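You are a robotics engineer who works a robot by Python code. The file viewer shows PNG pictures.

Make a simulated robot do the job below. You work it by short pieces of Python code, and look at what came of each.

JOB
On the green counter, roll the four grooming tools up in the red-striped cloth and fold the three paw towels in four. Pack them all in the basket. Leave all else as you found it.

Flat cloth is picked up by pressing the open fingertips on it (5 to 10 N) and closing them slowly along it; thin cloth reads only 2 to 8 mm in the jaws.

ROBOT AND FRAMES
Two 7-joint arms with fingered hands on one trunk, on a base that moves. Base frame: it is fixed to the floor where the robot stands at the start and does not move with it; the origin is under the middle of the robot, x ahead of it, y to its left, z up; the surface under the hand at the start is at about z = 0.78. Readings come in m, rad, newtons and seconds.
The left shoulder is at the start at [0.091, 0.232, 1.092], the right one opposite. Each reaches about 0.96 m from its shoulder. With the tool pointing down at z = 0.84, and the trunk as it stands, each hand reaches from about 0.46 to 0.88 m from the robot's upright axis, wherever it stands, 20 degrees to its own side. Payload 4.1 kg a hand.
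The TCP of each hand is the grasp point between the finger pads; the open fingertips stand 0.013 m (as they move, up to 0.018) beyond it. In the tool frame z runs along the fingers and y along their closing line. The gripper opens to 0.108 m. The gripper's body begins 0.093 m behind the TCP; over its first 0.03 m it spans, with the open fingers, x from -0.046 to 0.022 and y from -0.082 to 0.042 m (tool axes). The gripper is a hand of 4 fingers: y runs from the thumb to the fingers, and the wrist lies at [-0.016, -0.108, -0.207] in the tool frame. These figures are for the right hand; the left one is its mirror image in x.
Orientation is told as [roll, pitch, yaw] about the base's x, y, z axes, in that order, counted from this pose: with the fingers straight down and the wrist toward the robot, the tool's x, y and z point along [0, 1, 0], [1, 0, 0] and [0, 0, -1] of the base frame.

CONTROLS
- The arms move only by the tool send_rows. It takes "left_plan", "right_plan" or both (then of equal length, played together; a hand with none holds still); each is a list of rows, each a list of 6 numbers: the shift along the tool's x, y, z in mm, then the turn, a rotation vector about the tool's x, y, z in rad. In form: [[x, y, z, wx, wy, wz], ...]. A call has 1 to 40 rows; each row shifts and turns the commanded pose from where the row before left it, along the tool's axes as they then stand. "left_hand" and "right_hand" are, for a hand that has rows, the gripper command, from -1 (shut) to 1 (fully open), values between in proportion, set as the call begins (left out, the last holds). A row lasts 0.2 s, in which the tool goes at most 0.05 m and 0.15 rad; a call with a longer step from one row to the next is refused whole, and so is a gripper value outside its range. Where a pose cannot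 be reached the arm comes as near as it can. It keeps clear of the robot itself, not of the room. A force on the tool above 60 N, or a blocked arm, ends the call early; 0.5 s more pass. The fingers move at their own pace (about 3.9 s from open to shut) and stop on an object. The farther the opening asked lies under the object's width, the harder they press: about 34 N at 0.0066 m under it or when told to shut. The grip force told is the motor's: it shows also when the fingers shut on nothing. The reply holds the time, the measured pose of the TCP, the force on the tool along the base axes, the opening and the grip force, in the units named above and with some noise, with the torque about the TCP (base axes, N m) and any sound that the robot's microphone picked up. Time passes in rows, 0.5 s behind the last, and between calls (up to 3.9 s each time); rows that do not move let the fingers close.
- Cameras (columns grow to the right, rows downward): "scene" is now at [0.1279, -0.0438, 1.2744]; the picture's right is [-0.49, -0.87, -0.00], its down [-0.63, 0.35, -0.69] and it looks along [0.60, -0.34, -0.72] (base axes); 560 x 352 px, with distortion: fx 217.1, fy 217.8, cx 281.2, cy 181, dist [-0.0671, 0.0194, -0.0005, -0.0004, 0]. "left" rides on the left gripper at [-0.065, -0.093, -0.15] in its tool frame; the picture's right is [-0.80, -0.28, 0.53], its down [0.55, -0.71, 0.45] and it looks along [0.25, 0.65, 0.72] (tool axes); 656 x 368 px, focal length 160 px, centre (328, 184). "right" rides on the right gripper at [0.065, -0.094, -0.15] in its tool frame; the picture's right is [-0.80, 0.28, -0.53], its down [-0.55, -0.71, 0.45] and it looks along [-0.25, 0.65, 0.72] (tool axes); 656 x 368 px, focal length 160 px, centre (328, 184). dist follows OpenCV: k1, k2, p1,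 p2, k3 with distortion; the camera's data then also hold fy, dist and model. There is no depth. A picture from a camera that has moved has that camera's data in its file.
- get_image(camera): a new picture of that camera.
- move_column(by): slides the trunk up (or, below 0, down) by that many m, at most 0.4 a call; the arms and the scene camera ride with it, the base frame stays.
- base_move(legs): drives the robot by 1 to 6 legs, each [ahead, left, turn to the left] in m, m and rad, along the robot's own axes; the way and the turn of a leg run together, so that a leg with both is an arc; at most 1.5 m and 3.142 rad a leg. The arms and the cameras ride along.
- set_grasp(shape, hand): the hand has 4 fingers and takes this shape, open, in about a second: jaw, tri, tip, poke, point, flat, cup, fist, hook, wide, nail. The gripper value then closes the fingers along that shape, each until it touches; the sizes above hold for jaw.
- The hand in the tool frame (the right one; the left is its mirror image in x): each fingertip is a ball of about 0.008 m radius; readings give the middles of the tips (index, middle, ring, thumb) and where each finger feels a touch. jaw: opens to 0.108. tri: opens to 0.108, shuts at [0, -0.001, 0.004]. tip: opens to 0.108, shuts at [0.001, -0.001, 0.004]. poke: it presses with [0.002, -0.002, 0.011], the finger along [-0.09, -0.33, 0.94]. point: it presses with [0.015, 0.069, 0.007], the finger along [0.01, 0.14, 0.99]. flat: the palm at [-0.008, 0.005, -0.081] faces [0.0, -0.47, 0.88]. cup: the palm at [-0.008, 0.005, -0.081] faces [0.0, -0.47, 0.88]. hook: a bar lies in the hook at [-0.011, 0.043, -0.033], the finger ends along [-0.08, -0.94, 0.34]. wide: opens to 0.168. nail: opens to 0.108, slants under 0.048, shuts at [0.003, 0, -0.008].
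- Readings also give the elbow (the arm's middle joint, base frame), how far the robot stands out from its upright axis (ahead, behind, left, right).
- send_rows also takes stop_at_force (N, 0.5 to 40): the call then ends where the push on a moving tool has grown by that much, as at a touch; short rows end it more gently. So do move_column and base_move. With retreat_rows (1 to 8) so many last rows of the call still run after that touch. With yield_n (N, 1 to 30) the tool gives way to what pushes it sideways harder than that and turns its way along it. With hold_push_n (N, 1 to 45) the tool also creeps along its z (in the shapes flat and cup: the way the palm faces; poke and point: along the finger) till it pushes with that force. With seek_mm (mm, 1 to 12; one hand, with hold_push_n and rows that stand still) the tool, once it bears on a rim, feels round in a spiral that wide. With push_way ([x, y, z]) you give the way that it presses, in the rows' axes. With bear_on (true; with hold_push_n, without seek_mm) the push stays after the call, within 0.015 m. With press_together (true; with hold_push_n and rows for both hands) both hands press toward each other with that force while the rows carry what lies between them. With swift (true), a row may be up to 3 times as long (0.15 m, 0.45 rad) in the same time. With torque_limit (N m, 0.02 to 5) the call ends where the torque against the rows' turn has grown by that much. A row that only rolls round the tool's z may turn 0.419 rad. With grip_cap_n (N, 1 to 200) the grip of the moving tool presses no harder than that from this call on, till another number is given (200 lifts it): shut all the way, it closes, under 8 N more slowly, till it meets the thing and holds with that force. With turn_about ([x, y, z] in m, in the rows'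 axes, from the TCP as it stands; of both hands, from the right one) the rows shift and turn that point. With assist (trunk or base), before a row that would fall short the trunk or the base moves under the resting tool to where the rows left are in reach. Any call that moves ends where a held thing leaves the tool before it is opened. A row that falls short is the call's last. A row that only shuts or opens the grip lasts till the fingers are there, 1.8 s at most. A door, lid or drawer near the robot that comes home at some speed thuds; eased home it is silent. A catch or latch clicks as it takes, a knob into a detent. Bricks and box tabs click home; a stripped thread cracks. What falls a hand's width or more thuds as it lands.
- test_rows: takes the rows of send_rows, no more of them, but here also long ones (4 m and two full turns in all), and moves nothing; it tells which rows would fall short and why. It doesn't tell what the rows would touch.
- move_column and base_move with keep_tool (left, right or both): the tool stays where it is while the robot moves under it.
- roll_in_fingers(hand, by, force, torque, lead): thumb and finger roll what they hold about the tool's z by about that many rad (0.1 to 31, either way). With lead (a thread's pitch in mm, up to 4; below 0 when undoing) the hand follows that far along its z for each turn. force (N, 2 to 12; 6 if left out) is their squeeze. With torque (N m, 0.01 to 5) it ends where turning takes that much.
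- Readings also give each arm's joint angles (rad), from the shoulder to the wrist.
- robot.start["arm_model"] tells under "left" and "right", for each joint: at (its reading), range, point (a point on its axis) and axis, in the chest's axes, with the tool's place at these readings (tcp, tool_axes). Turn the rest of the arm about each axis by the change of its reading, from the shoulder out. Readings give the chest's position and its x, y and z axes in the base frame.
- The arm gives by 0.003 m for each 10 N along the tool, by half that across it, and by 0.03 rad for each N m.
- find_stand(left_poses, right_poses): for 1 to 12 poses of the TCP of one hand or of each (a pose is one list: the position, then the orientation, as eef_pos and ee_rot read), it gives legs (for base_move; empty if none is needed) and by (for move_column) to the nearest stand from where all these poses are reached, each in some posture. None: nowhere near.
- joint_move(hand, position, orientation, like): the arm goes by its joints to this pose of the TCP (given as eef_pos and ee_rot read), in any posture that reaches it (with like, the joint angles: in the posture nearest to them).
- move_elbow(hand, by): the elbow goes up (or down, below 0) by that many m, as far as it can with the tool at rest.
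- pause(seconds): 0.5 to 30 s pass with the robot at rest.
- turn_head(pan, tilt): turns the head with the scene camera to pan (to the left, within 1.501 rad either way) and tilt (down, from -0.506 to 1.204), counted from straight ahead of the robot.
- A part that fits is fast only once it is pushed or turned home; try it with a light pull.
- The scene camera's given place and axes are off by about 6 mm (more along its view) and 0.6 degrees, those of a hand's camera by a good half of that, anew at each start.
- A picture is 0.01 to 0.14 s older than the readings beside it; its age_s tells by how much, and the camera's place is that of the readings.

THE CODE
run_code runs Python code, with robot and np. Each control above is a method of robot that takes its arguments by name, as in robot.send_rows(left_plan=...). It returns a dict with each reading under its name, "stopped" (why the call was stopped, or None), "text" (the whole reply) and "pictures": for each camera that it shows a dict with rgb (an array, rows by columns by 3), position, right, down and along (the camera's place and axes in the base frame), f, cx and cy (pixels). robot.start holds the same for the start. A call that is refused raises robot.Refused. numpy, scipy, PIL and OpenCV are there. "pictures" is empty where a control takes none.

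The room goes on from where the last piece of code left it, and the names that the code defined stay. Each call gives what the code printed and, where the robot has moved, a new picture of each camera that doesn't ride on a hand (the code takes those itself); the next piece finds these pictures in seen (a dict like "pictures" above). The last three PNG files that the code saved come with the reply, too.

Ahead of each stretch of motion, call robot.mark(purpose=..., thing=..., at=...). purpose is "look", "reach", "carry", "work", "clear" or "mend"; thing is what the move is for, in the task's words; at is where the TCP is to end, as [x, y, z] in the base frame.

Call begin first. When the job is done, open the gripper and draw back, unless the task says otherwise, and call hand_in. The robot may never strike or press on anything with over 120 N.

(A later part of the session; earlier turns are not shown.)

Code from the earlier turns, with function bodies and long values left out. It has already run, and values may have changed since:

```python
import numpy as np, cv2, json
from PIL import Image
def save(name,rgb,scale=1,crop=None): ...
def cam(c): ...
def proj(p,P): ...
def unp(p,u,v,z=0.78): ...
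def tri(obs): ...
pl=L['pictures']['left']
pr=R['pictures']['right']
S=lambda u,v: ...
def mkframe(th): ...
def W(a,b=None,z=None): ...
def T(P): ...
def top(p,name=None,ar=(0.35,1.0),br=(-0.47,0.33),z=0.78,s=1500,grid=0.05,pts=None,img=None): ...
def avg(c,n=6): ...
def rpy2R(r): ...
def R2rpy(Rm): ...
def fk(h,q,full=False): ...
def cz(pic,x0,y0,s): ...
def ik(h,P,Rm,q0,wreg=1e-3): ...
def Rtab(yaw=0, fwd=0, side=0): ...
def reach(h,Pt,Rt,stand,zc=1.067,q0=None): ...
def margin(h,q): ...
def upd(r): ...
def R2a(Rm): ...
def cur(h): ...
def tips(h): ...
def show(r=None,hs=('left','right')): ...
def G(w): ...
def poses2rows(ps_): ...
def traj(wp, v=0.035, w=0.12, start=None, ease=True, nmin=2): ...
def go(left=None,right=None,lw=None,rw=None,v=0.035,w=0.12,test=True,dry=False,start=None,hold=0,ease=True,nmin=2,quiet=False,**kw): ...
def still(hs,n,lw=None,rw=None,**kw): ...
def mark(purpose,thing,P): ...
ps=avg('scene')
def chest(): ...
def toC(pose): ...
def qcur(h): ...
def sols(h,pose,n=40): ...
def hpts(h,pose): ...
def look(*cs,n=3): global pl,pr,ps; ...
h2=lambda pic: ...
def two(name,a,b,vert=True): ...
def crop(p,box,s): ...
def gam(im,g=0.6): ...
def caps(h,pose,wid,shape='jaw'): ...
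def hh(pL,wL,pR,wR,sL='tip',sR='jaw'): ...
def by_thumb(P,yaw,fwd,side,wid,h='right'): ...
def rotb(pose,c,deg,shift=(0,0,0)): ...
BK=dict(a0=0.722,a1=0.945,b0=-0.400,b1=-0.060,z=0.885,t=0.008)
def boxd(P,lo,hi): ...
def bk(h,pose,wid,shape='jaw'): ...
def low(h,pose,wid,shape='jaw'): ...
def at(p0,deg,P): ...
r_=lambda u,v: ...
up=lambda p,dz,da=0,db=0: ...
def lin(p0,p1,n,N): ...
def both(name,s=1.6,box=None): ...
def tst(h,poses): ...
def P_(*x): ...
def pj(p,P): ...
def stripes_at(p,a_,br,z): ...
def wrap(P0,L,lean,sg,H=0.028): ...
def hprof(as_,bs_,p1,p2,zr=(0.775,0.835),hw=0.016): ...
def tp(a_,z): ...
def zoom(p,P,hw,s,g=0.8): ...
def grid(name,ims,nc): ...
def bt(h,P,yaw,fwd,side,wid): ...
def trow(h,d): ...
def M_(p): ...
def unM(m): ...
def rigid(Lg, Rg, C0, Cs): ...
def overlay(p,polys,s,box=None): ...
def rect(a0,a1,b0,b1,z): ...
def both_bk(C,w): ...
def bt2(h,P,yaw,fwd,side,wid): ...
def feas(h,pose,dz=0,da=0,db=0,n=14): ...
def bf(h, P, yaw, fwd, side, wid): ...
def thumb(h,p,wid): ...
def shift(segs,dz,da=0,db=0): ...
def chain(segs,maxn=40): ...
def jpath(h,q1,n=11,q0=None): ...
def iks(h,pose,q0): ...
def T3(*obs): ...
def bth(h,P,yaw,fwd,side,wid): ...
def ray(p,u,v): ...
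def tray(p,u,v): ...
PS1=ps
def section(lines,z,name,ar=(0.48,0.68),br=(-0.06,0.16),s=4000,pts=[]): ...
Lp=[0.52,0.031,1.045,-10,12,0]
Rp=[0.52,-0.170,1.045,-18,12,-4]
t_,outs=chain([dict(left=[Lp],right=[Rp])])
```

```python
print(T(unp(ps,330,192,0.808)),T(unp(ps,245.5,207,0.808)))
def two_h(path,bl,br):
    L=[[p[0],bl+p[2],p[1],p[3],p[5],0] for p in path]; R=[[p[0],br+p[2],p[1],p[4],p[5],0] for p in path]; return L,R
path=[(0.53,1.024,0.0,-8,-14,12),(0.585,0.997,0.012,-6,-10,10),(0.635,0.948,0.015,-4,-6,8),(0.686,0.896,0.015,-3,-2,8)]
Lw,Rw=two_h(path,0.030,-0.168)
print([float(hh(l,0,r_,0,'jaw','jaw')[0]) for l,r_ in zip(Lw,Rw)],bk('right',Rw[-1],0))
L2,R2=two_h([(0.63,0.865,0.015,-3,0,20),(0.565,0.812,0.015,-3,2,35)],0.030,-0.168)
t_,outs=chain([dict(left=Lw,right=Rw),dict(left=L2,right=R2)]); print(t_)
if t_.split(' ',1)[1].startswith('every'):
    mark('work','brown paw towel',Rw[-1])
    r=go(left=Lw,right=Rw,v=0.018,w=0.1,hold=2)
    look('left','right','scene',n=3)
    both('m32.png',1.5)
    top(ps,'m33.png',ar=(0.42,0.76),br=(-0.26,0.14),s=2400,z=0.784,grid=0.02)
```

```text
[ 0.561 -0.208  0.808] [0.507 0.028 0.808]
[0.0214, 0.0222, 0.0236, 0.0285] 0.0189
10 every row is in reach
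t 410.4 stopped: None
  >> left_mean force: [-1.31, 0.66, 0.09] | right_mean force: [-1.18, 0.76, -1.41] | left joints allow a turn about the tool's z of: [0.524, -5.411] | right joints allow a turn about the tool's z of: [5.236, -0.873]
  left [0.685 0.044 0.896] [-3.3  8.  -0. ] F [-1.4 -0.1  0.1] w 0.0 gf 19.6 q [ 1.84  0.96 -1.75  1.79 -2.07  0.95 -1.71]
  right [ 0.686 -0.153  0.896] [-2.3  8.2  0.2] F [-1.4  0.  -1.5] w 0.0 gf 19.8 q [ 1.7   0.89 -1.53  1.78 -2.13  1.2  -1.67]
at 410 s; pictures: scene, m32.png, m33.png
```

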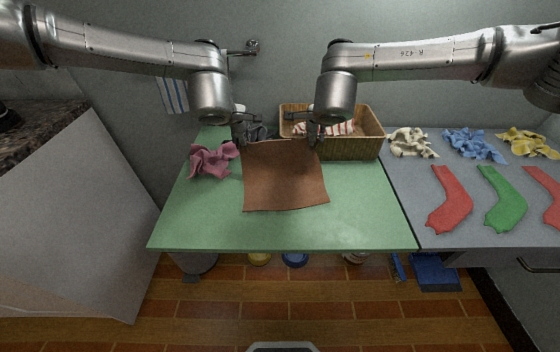

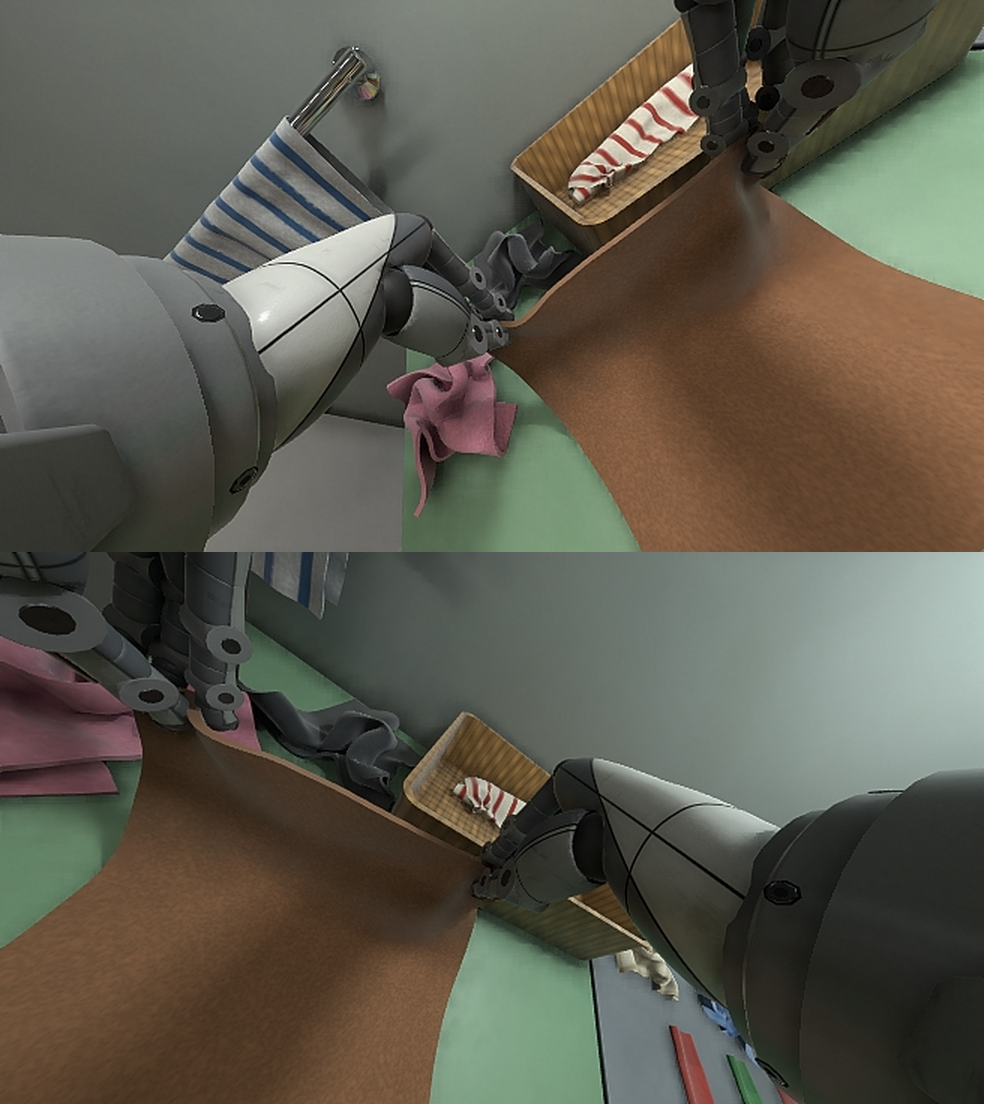

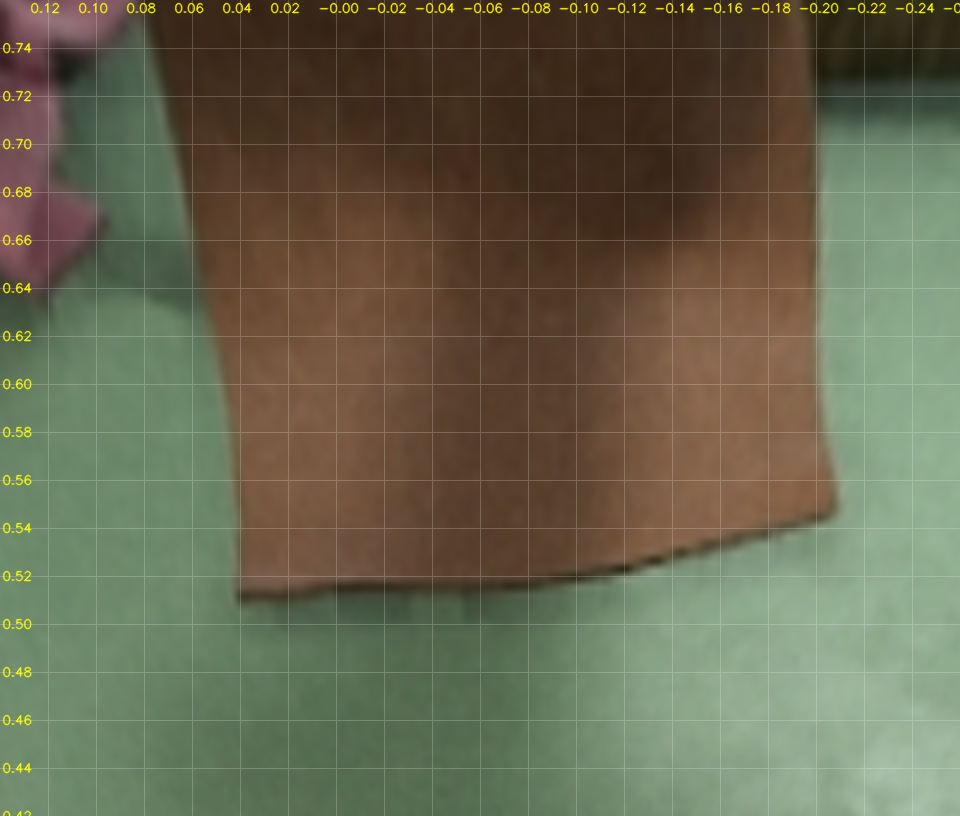

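```python
Lw=[[0.625,0.039,0.882,-1,22,0],[0.565,0.032,0.848,2,33,0],[0.526,0.027,0.811,4,40,0]]
Rw=[[0.640,-0.159,0.880,1,22,0],[0.595,-0.165,0.846,6,33,0],[0.559,-0.169,0.811,10,40,0]]
print([float(hh(l,0,r_,0,'jaw','jaw')[0]) for l,r_ in zip(Lw,Rw)],[round(float(np.linalg.norm(np.array(l[:3])-r_[:3])),3) for l,r_ in zip(Lw,Rw)],low('left',Lw[-1],0.0),low('left',Lw[-1],0.025),low('right',Rw[-1],0.025))
Lr=up(Lw[-1],0.04,-0.035); Rr=up(Rw[-1],0.04,-0.035); Lr[4]=30;Rr[4]=30
t_,outs=chain([dict(left=Lw,right=Rw),dict(left=[Lr],right=[Rr])]); print(t_)
if t_.split(' ',1)[1].startswith('every'):
    mark('work','brown paw towel',Rw[-1])
    r=go(left=Lw,right=Rw,v=0.02,w=0.1,hold=2)
    look('left','right','scene',n=3)
    both('m34.png',1.5)
    top(ps,'m35.png',ar=(0.42,0.76),br=(-0.26,0.14),s=2400,z=0.786,grid=0.02)
```

```text
[0.033, 0.0404, 0.046] [0.199, 0.199, 0.199] 0.7946 0.7865 0.7865
7 every row is in reach
t 413.7 stopped: None
  >> left_mean force: [-0.36, 0.82, 0.19] | right_mean force: [0.03, 1.79, 0.08] | left joints allow a turn about the tool's z of: [0.349, -0.524] | right joints allow a turn about the tool's z of: [0.873, 0.0]
  left [0.526 0.027 0.811] [ 4.3 39.8 -0.1] F [-0.5  0.7  0.7] w 0.0 gf 19.9 q [ 1.83  0.34 -2.13  2.37 -2.7   2.01 -0.45]
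  right [ 0.559 -0.17   0.811] [10.4 39.9 -0.1] F [-0.9  1.9  0.2] w 0.0 gf 20.0 q [ 2.06  0.1  -2.55  2.37 -2.86  1.77 -0.04]
at 414 s; pictures: scene, m34.png, m35.png
```

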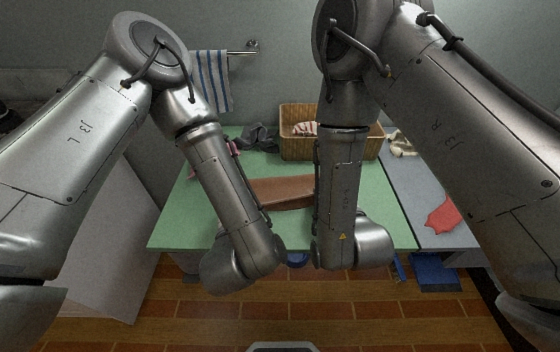

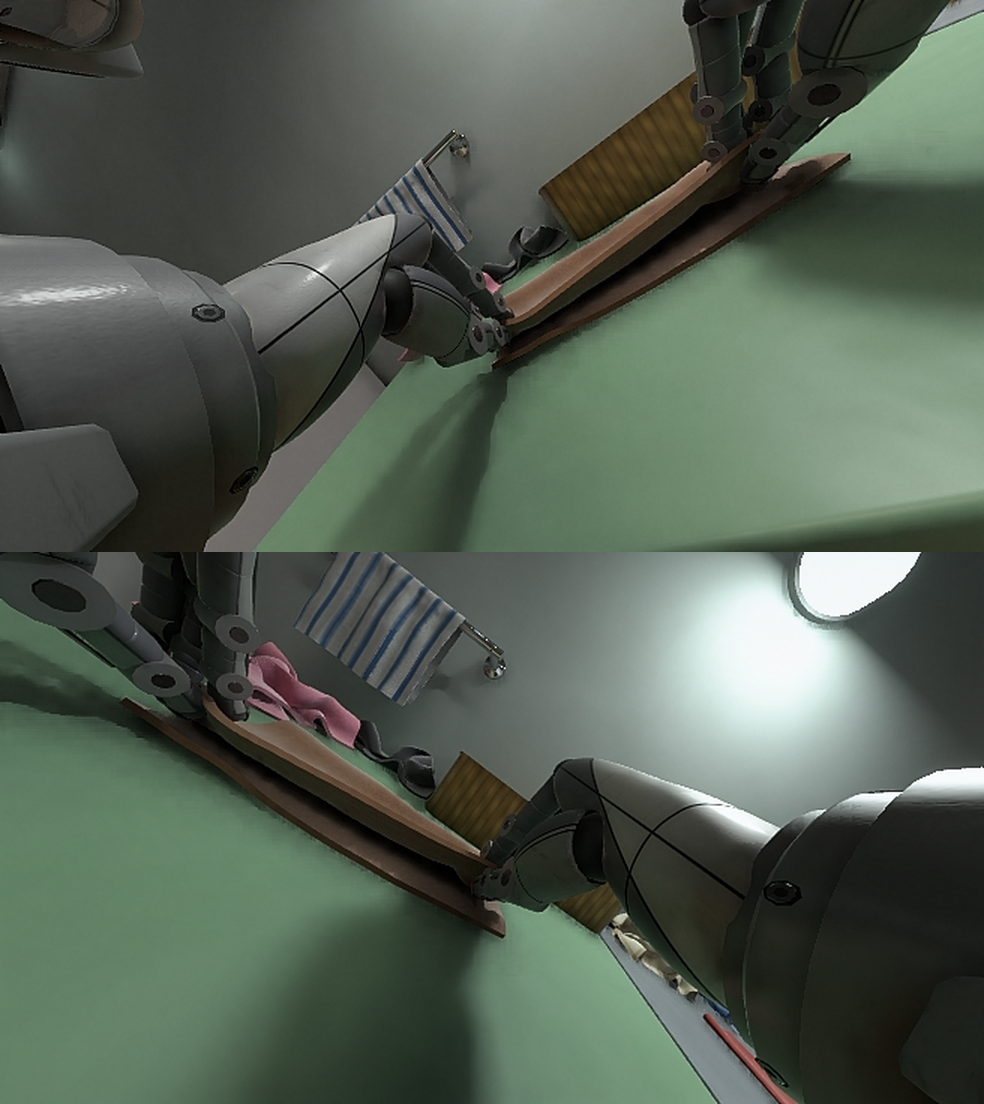

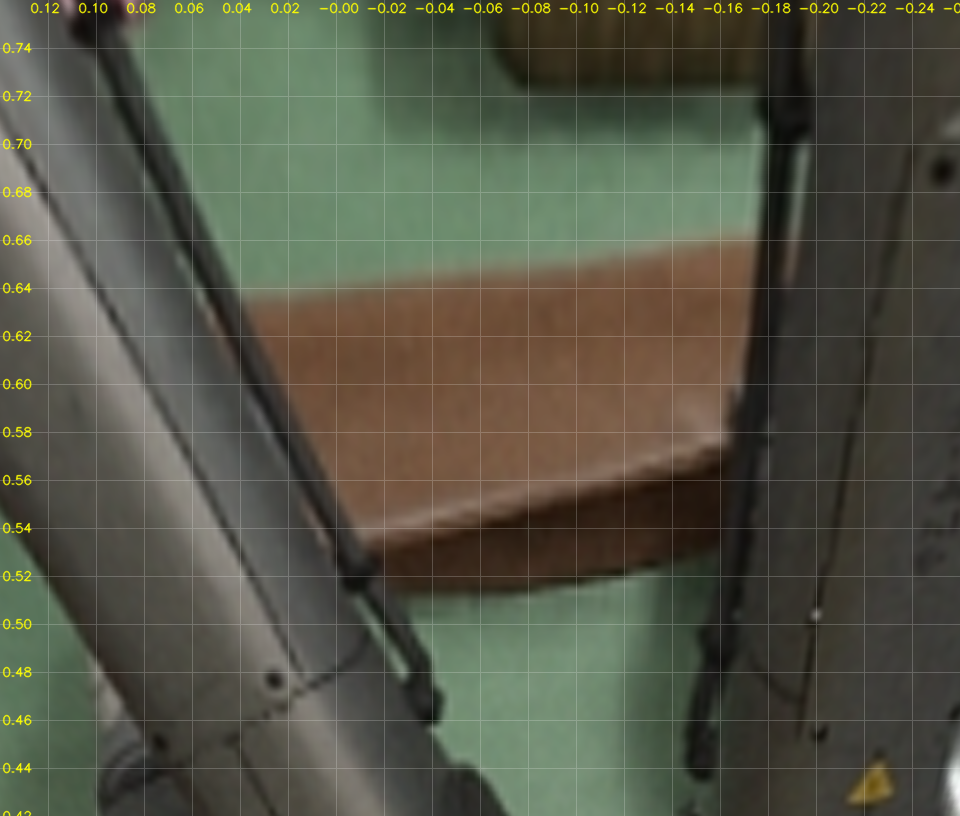

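```python
L0=cur('left');R0=cur('right')
L1=up(L0,0.001,-0.001); R1=up(R0,0.001,-0.005)
L2=up(L0,0.030,-0.030); L2[4]=33; R2=up(R0,0.030,-0.034); R2[4]=33
Lpark=[0.56,0.20,0.94,0,10,0]
for nm,Rs in {'out':[[0.54,-0.16,0.89,0,15,0],[0.56,-0.12,0.89,-45,5,0],[0.585,-0.08,0.85,-83,0,0]],'in':[[0.54,-0.16,0.89,15,15,0],[0.56,-0.12,0.89,55,5,0],[0.585,-0.08,0.85,97,0,0]]}.items():
    yw=Rs[-1][3]; sg=1 if yw<0 else -1
    segs=[dict(left=[L1,L2],right=[R1,R2]),dict(left=[[0.52,0.07,0.89,0,18,0],[0.54,0.16,0.93,0,12,0],Lpark],right=Rs),dict(right=[[0.585,-0.08,0.795,yw,0,0]]),dict(right=[[0.585,-0.08,0.96,yw,0,0],[0.70,-0.08,1.03,-90*sg,0,6*sg],[0.795,-0.09,1.02,-90*sg,0,12*sg]]),dict(right=[[0.795,-0.09,0.92,-90*sg,0,12*sg],[0.795,-0.20,0.82,-90*sg,-25*sg,10*sg]])]
    t_,outs=chain(segs); print(nm,t_[:400])
    o=outs[1]; print([float(hh(l,0.024,r_,0.07,'jaw','jaw')[0]) for l,r_ in zip(o['left'],o['right'])])
```

```text
Traceback (most recent call last):
  File "code173", line 9, in <module>
    t_,outs=chain(segs); print(nm,t_[:400])
            ~~~~~^^^^^^
  File "code139", line 2, in chain
    st={h:cur(h) for h in ('left','right')}; P={h:[st[h]] for h in st}; outs=[]; lab=[]
          ~~~^^^
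  File "code7", line 11, in cur
    return np.r_[T(ST[h+'_eef_pos']),R2a(RT.T@rpy2R(ST[h+'_ee_rot']))]
                                              ~~~~~^^^^^^^^^^^^^^^^^
  File "code4", line 7, in rpy2R
    def rpy2R(r): return Ro.from_euler('xyz',r).as_matrix()@R0
                         ~~~~~~~~~~~~~~~~~~~~~~~~~~~~~~~~~~^~~
ValueError: matmul: Input operand 1 has a mismatch in its core dimension 0, with gufunc signature (n?,k),(k,m?)->(n?,m?) (size 6 is different from 3)
at 414 s; pictures: none, as the robot has not moved
```

```python
R0=np.array([[0,1,0],[1,0,0],[0,0,-1.]])
import types,dis
need=set()
def gl(co):
    for i in dis.get_instructions(co):
        if i.opname=='LOAD_GLOBAL': need.add(i.argval)
    for c in co.co_consts:
        if isinstance(c,types.CodeType): gl(c)
for k,f in list(globals().items()):
    if isinstance(f,types.FunctionType) and f.__code__.co_filename.startswith('code'): gl(f.__code__)
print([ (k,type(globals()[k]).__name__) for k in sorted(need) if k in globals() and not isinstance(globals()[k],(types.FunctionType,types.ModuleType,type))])
print(cur('left'),cur('right'))
La=cur('left');Ra=cur('right')
Lb=up(La,0.001,-0.001); Rb=up(Ra,0.001,-0.005)
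Lc=up(La,0.030,-0.030); Lc[4]=33; Rc=up(Ra,0.030,-0.034); Rc[4]=33
Lpark=[0.56,0.20,0.94,0,10,0]
for nm,Rs in {'out':[[0.54,-0.16,0.89,0,15,0],[0.56,-0.12,0.89,-45,5,0],[0.585,-0.08,0.85,-83,0,0]],'in':[[0.54,-0.16,0.89,15,15,0],[0.56,-0.12,0.89,55,5,0],[0.585,-0.08,0.85,97,0,0]]}.items():
    yw=Rs[-1][3]; sg=1 if yw<0 else -1
    segs=[dict(left=[Lb,Lc],right=[Rb,Rc]),dict(left=[[0.52,0.07,0.89,0,18,0],[0.54,0.16,0.93,0,12,0],Lpark],right=Rs),dict(right=[[0.585,-0.08,0.795,yw,0,0]]),dict(right=[[0.585,-0.08,0.96,yw,0,0],[0.70,-0.08,1.03,-90*sg,0,6*sg],[0.795,-0.09,1.02,-90*sg,0,12*sg]]),dict(right=[[0.795,-0.09,0.92,-90*sg,0,12*sg],[0.795,-0.20,0.82,-90*sg,-25*sg,10*sg]])]
    t_,outs=chain(segs); print(nm,t_[:400])
    o=outs[1]; print([float(hh(l,0.024,r_,0.07,'jaw','jaw')[0]) for l,r_ in zip(o['left'],o['right'])])
```

```text
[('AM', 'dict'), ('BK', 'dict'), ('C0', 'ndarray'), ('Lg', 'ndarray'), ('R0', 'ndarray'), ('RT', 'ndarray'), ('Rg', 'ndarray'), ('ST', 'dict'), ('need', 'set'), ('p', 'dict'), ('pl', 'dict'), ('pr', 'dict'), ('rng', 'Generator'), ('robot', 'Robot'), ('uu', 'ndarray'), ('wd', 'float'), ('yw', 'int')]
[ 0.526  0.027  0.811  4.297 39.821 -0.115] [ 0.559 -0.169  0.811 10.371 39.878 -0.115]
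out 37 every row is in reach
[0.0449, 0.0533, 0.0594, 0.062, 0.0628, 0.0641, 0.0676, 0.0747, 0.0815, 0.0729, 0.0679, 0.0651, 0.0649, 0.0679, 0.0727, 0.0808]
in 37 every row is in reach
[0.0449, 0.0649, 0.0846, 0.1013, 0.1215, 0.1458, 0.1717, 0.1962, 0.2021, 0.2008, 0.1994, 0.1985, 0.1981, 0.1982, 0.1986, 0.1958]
at 414 s; pictures: scene
```

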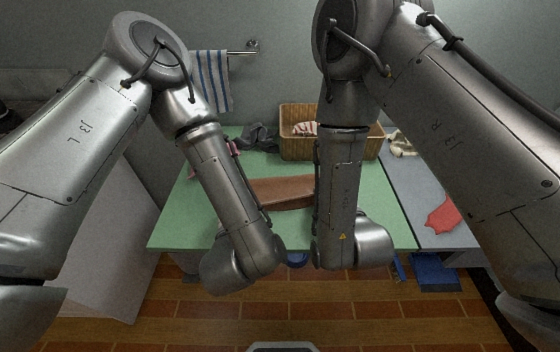

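```python
mark('clear','brown paw towel',Rc)
r=go(left=[Lb],right=[Rb],lw=0.022,rw=0.022,nmin=4,ease=False,quiet=True)
r=go(left=[Lc],right=[Rc],v=0.012,w=0.06,quiet=True)
mark('reach','brown paw towel',[0.58,-0.08,0.87])
r=go(left=[[0.52,0.07,0.89,0,18,0],[0.54,0.17,0.93,0,12,0],[0.56,0.21,0.94,0,10,0]],right=[[0.54,-0.16,0.89,0,15,0],[0.56,-0.12,0.895,-45,5,0],[0.58,-0.085,0.87,-83,0,0]],rw=0.07,v=0.035,w=0.13,hold=1)
look('left','right','scene',n=3)
both('m36.png',1.5)
grid('m37.png',[Image.fromarray(top(q,None,ar=(0.46,0.72),br=(-0.24,0.10),s=2000,z=0.789,grid=0.02)) for q in (pl,pr,ps)],2)
```

```text
t 420.7 stopped: None
  >> left joints allow a turn about the tool's z of: [0.349, -5.411] | right joints allow a turn about the tool's z of: [6.283, -2.094]
  left [0.56  0.21  0.939] [ 0.  10.  -0.3] F [-0.3 -0.7 -0.9] w 0.0234 gf 0.0 q [ 2.21  1.49 -2.16  2.24 -2.1   0.84 -1.72]
  right [ 0.581 -0.084  0.871] [-83.   -0.4  -0.2] F [-0.6  1.2 -0.9] w 0.0691 gf 0.0 q [ 2.16  0.31 -2.2   1.42 -1.06  1.43 -0.56]
at 421 s; pictures: scene, m36.png, m37.png
```

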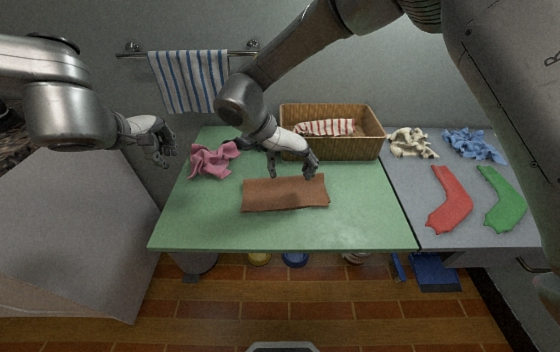

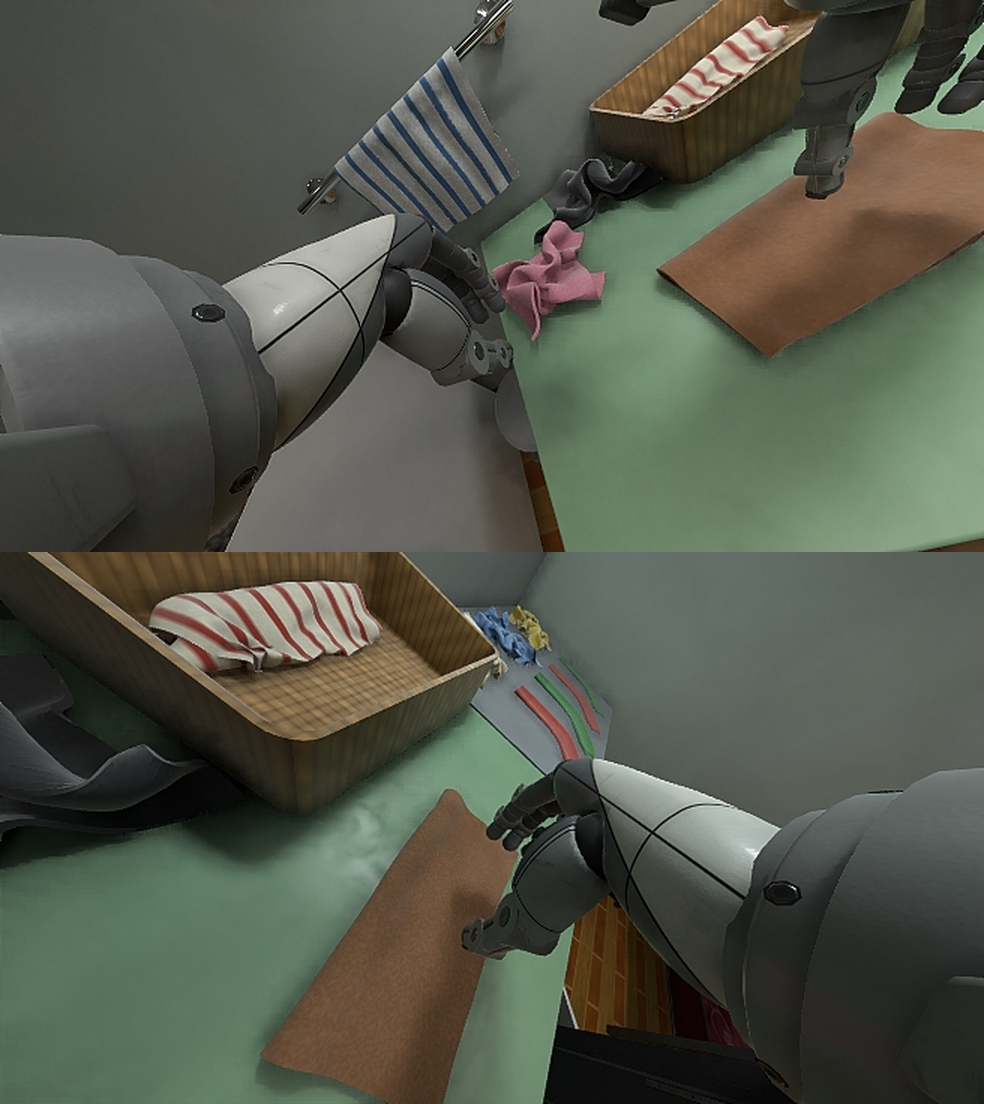

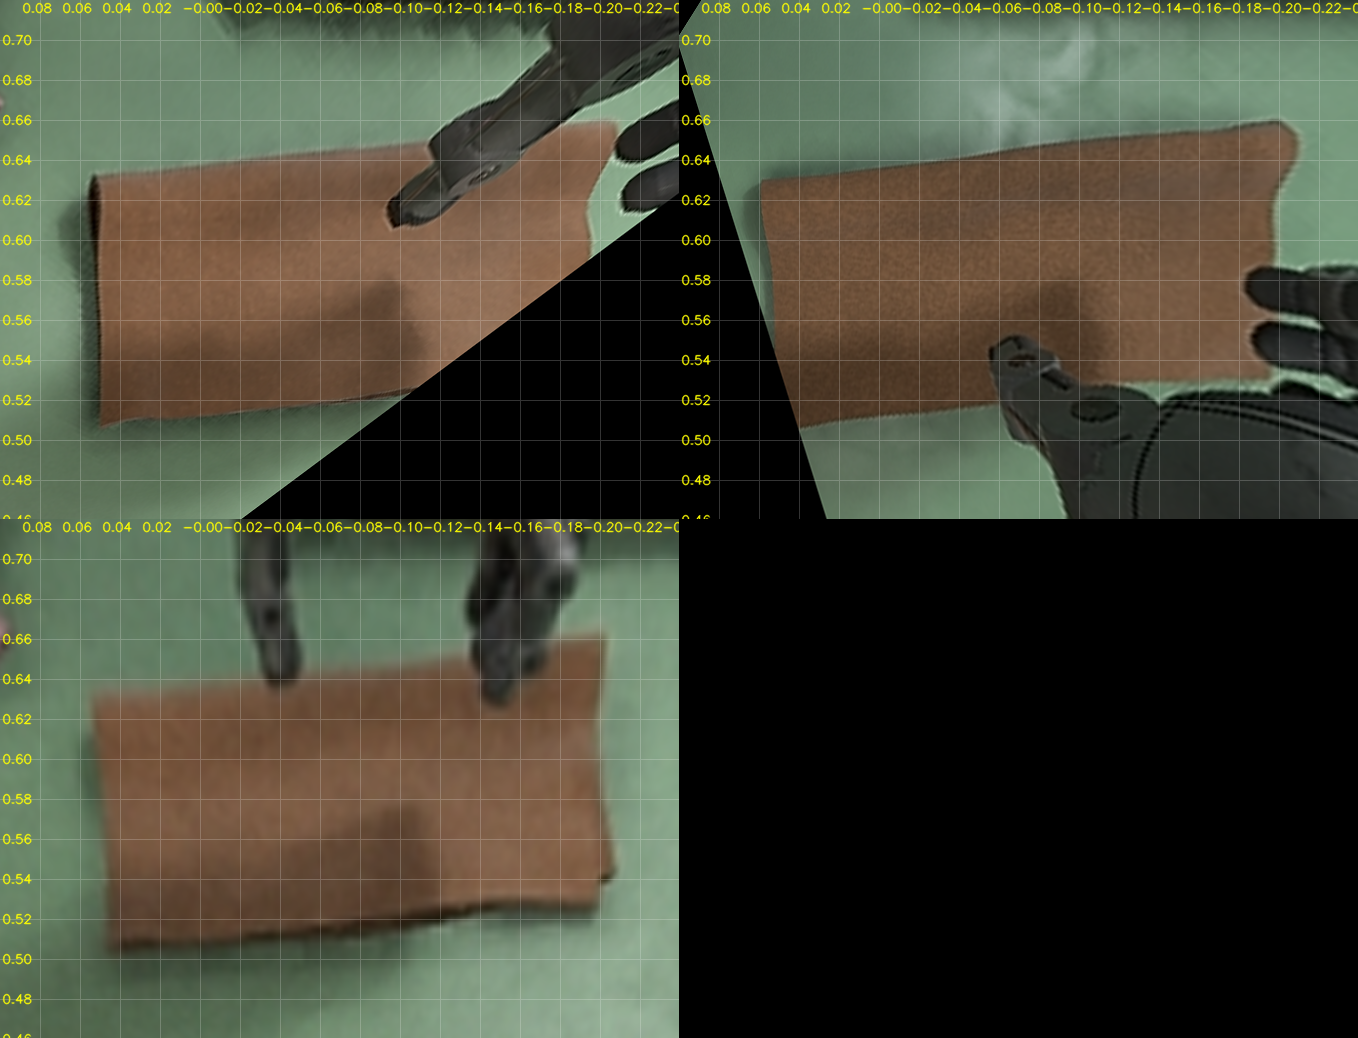

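```python
gp=[0.585,-0.076,0.802,-84,1.2,0]
mark('reach','brown paw towel',gp)
r=go(right=[gp],v=0.025,w=0.1,quiet=True)
r=still(['right'],5,hold_push_n=8)
print(tips('right')); print([l for l in r['text'].split('\n') if 'touch' in l][:3])
mark('work','brown paw towel',gp)
r=still(['right'],15,rw=0.0,hold_push_n=8,grip_cap_n=20)
look('left','right','scene',n=1)
Cc=(0.585,-0.076,0.80)
grid('m38.png',[zoom(pl,Cc,90,3.4,0.7),zoom(pr,Cc,110,2.8,0.7),zoom(ps,Cc,55,5.5,0.7)],3)
```

```text
t 423.2 stopped: None
  >> left_mean force: [-0.42, -0.6, -1.06] | right_mean force: [0.12, -0.01, 2.96] | right joints allow a turn about the tool's z of: [6.283, -4.189]
  right [ 0.585 -0.077  0.797] [-83.5   1.3  -0.2] F [ 0.3 -0.3  6.6] w 0.0691 gf 0.0 q [ 2.01  0.22 -2.18  1.33 -1.14  1.43 -0.49]
[[ 0.598 -0.117  0.795]
 [ 0.579 -0.12   0.795]
 [ 0.562 -0.122  0.797]
 [ 0.574 -0.034  0.793]]
[]
t 429.7 stopped: None
  >> left_mean force: [-0.39, -0.57, -1.14] | right_mean force: [0.79, -0.53, 8.08] | right joints allow a turn about the tool's z of: [6.283, -4.189]
  right [ 0.585 -0.077  0.799] [-83.5   1.3  -0.2] F [ 0.7 -0.4  7.9] w 0.0 gf 20.4 q [ 2.01  0.22 -2.18  1.33 -1.14  1.43 -0.49]
at 430 s; pictures: scene, m38.png
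```

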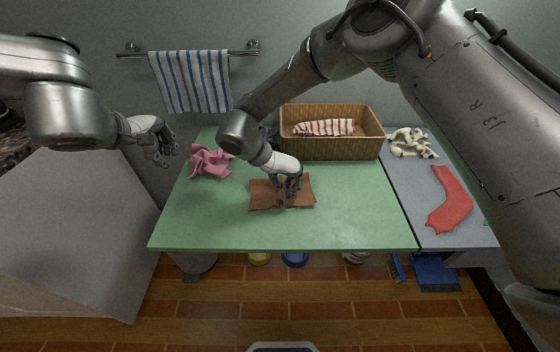

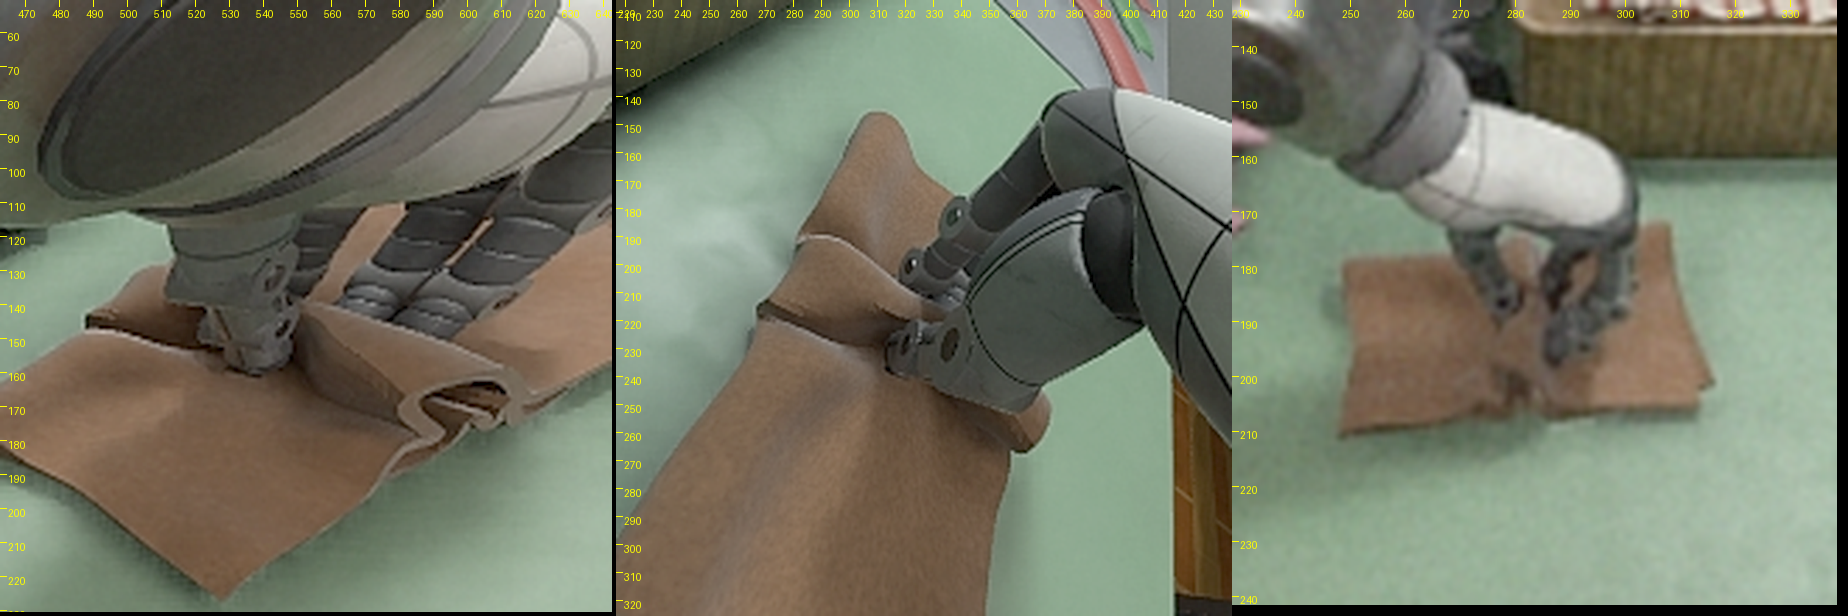

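```python
mark('carry','brown paw towel',[0.585,-0.076,0.95])
r=go(right=[[0.585,-0.076,0.83,-84,0,0],[0.59,-0.07,0.95,-86,0,0]],v=[0.012,0.025],w=0.1,hold=2)
look('left','right','scene',n=2)
Cc=(0.59,-0.07,0.89)
grid('m39.png',[zoom(pl,Cc,110,2.8,0.7),zoom(pr,Cc,100,3,0.7),zoom(ps,Cc,55,5.5,0.7)],3)
```

```text
t 432.4 stopped: None
  >> left_mean force: [-0.43, -0.57, -1.05] | right_mean force: [0.08, 0.96, -1.15] | right joints allow a turn about the tool's z of: [5.061, -2.443]
  right [ 0.589 -0.07   0.947] [-86.2   0.1   0.4] F [-0.2  1.  -1.1] w 0.0 gf 19.9 q [ 2.21  0.36 -2.1   1.32 -1.04  1.62 -0.6 ]
at 433 s; pictures: scene, m39.png
```

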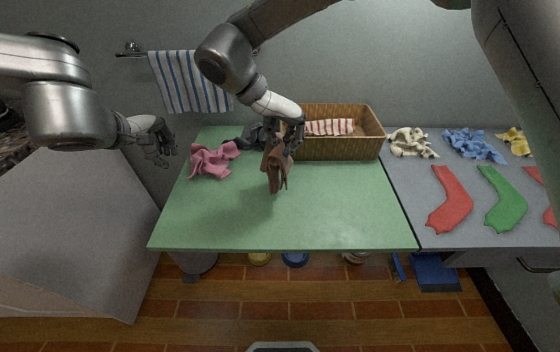

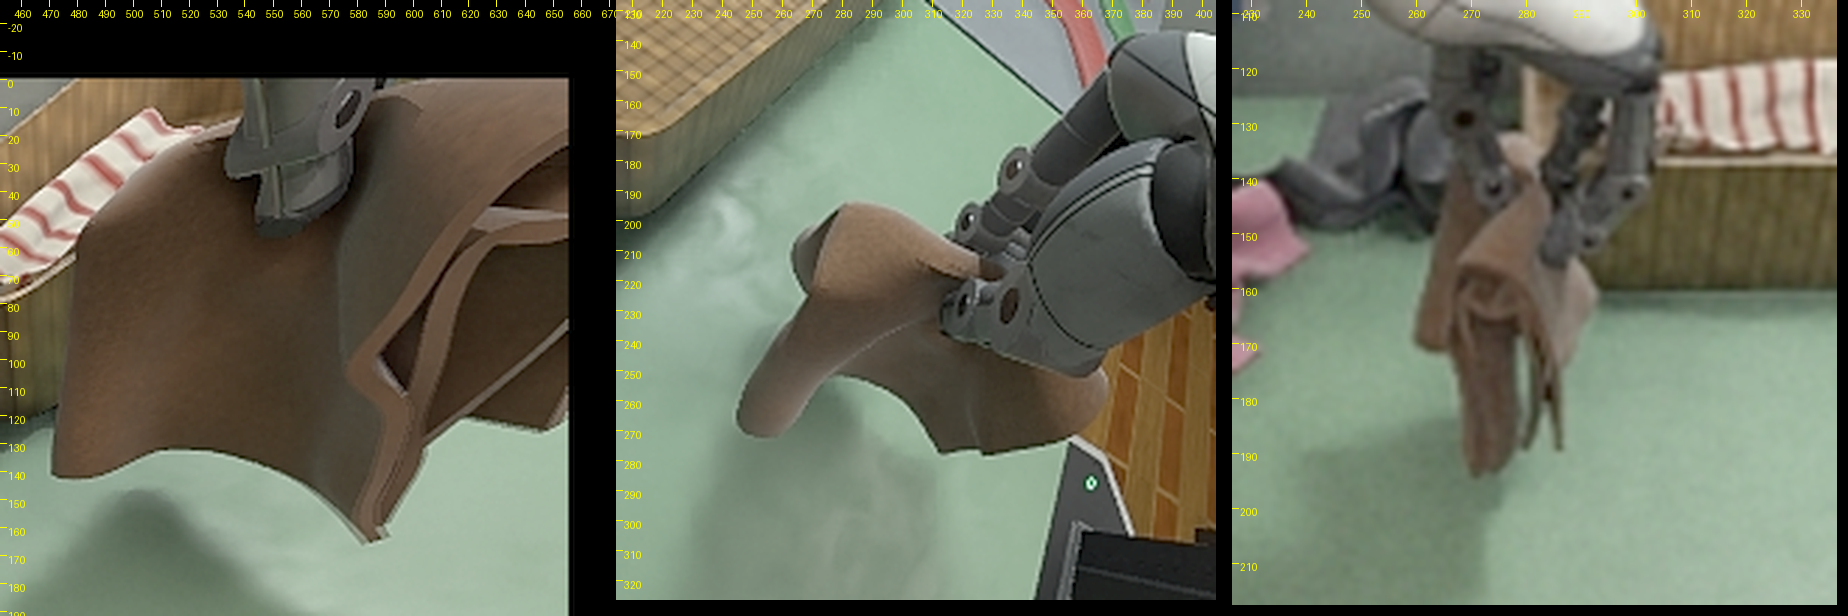

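```python
T3((pr,252,269),(pl,473,141),(ps,262,170))
T3((pr,314,277),(pl,583,164),(ps,271,193))
T3((pl,645,124),(ps,285.5,189))
for z_ in (0.83,0.85,0.87): print(T(unp(ps,292,163,z_)))
print(BK)
top(PS1,None)
im=top(ps,'m40.png',ar=(0.70,0.97),br=(-0.42,-0.04),s=2400,z=0.885,grid=0.02)
```

```text
[ 0.619 -0.006  0.84 ] [[-0.7, -2.8], [3.7, 0.7], [-1.6, -0.5]]
[ 0.529 -0.036  0.838] [[-0.9, -1.8], [5.0, -1.7], [-1.5, 0.5]]
[ 0.532 -0.078  0.852] [[-0.2, -0.5], [-0.0, 0.2]]
[ 0.659 -0.1    0.83 ]
[ 0.637 -0.098  0.85 ]
[ 0.614 -0.097  0.87 ]
{'a0': 0.722, 'a1': 0.945, 'b0': -0.4, 'b1': -0.06, 'z': 0.885, 't': 0.008}
at 433 s; pictures: m40.png
```

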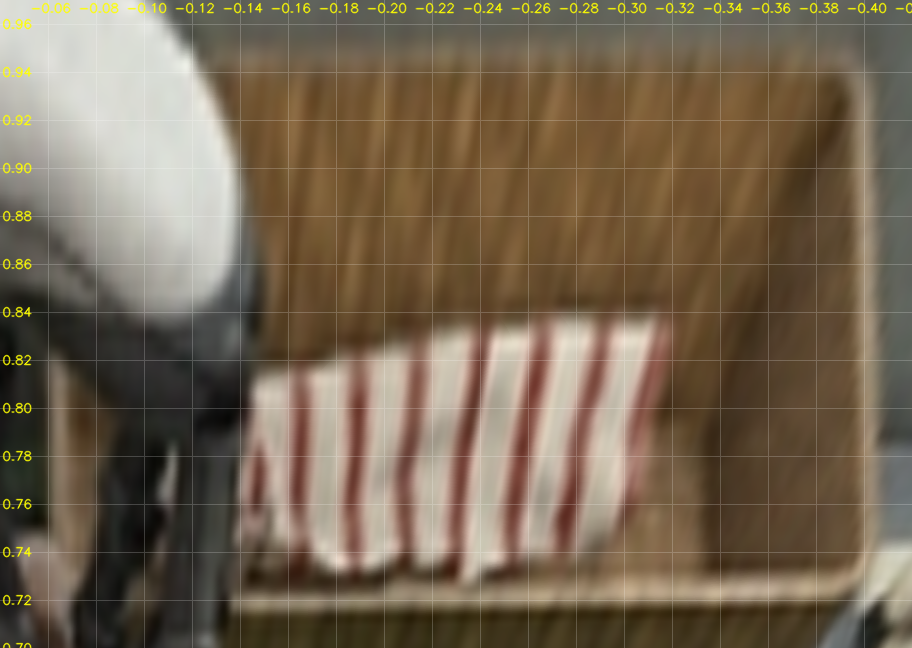

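```python
A1=[[0.64,-0.09,1.01,-88,-8,0],[0.74,-0.125,1.025,-90,-22,2],[0.802,-0.15,0.99,-90,-33,2],[0.803,-0.165,0.925,-90,-38,2]]
A2=[[0.803,-0.19,0.865,-90,-42,1],[0.803,-0.212,0.822,-90,-48,0]]
t_,outs=chain([dict(right=A1),dict(right=A2),dict(right=[[0.803,-0.245,0.86,-90,-40,0],[0.78,-0.25,0.95,-90,-25,0]])]); print(t_)
print([bk('right',q,0.0) for q in A1+A2],bk('right',A2[-1],0.03),low('right',A2[-1],0),low('right',A2[-1],0.03))
if t_.split(' ',1)[1].startswith('every'):
    mark('carry','brown paw towel',A2[-1])
    r=go(right=A1,v=0.03,w=0.1,hold=1)
    look('right','scene',n=2)
    Cc=(0.8,-0.13,0.86)
    grid('m41.png',[zoom(pr,Cc,110,3.5,0.7),zoom(ps,Cc,45,8.5,0.7)],2)
```

```text
15 every row is in reach
[0.1308, 0.1233, 0.0966, 0.0454, 0.0278, 0.022] 0.022 0.8039 0.7927
t 436.9 stopped: None
  >> right joints allow a turn about the tool's z of: [0.175, -1.745]
  right [ 0.804 -0.165  0.924] [-90.1 -37.7   1.7] F [-0.1  2.  -0.5] w 0.0 gf 20.4 q [ 1.78  0.58 -1.94  0.67 -0.91  1.41 -1.22]
at 438 s; pictures: scene, m41.png
```

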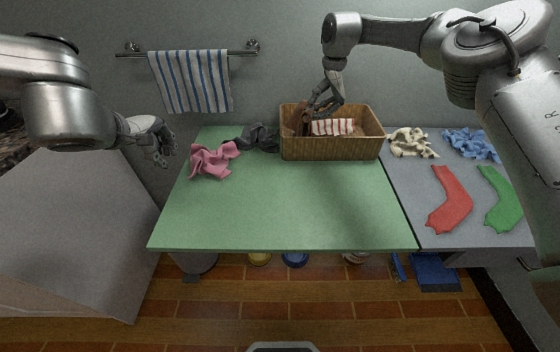

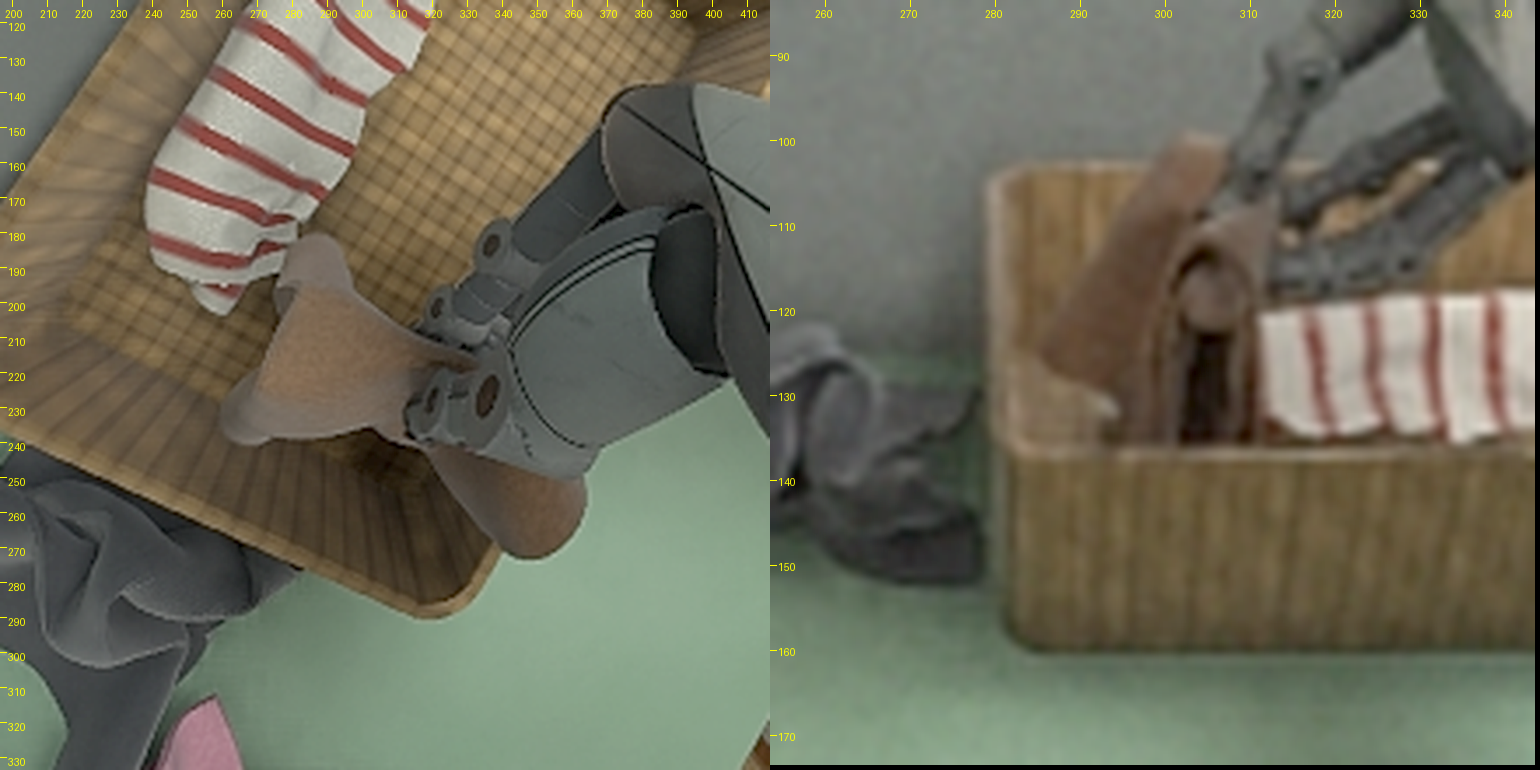

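```python
A2=[[0.803,-0.150,0.895,-90,-40,1],[0.803,-0.190,0.868,-90,-43,1],[0.803,-0.232,0.826,-90,-50,0]]
print([bk('right',q,0.0) for q in A2])
mark('carry','brown paw towel',A2[-1])
r=go(right=A2,v=0.015,w=0.1,hold=1)
look('right','scene',n=2)
Cc=(0.8,-0.18,0.80)
grid('m42.png',[zoom(pr,Cc,130,3.2,0.7),zoom(ps,Cc,45,8.5,0.7)],2)
top(pr,'m43.png',ar=(0.70,0.95),br=(-0.36,-0.04),s=2400,z=0.795,grid=0.02)
```

```text
[0.0356, 0.0288, 0.022]
t 441.7 stopped: None
  >> right joints allow a turn about the tool's z of: [0.349, -1.571]
  right [ 0.803 -0.231  0.826] [-89.7 -50.4   0.5] F [-1.3  1.6 -1. ] w 0.0 gf 19.6 q [ 1.55  0.71 -1.87  0.72 -0.8   1.23 -1.43]
at 442 s; pictures: scene, m42.png, m43.png
```

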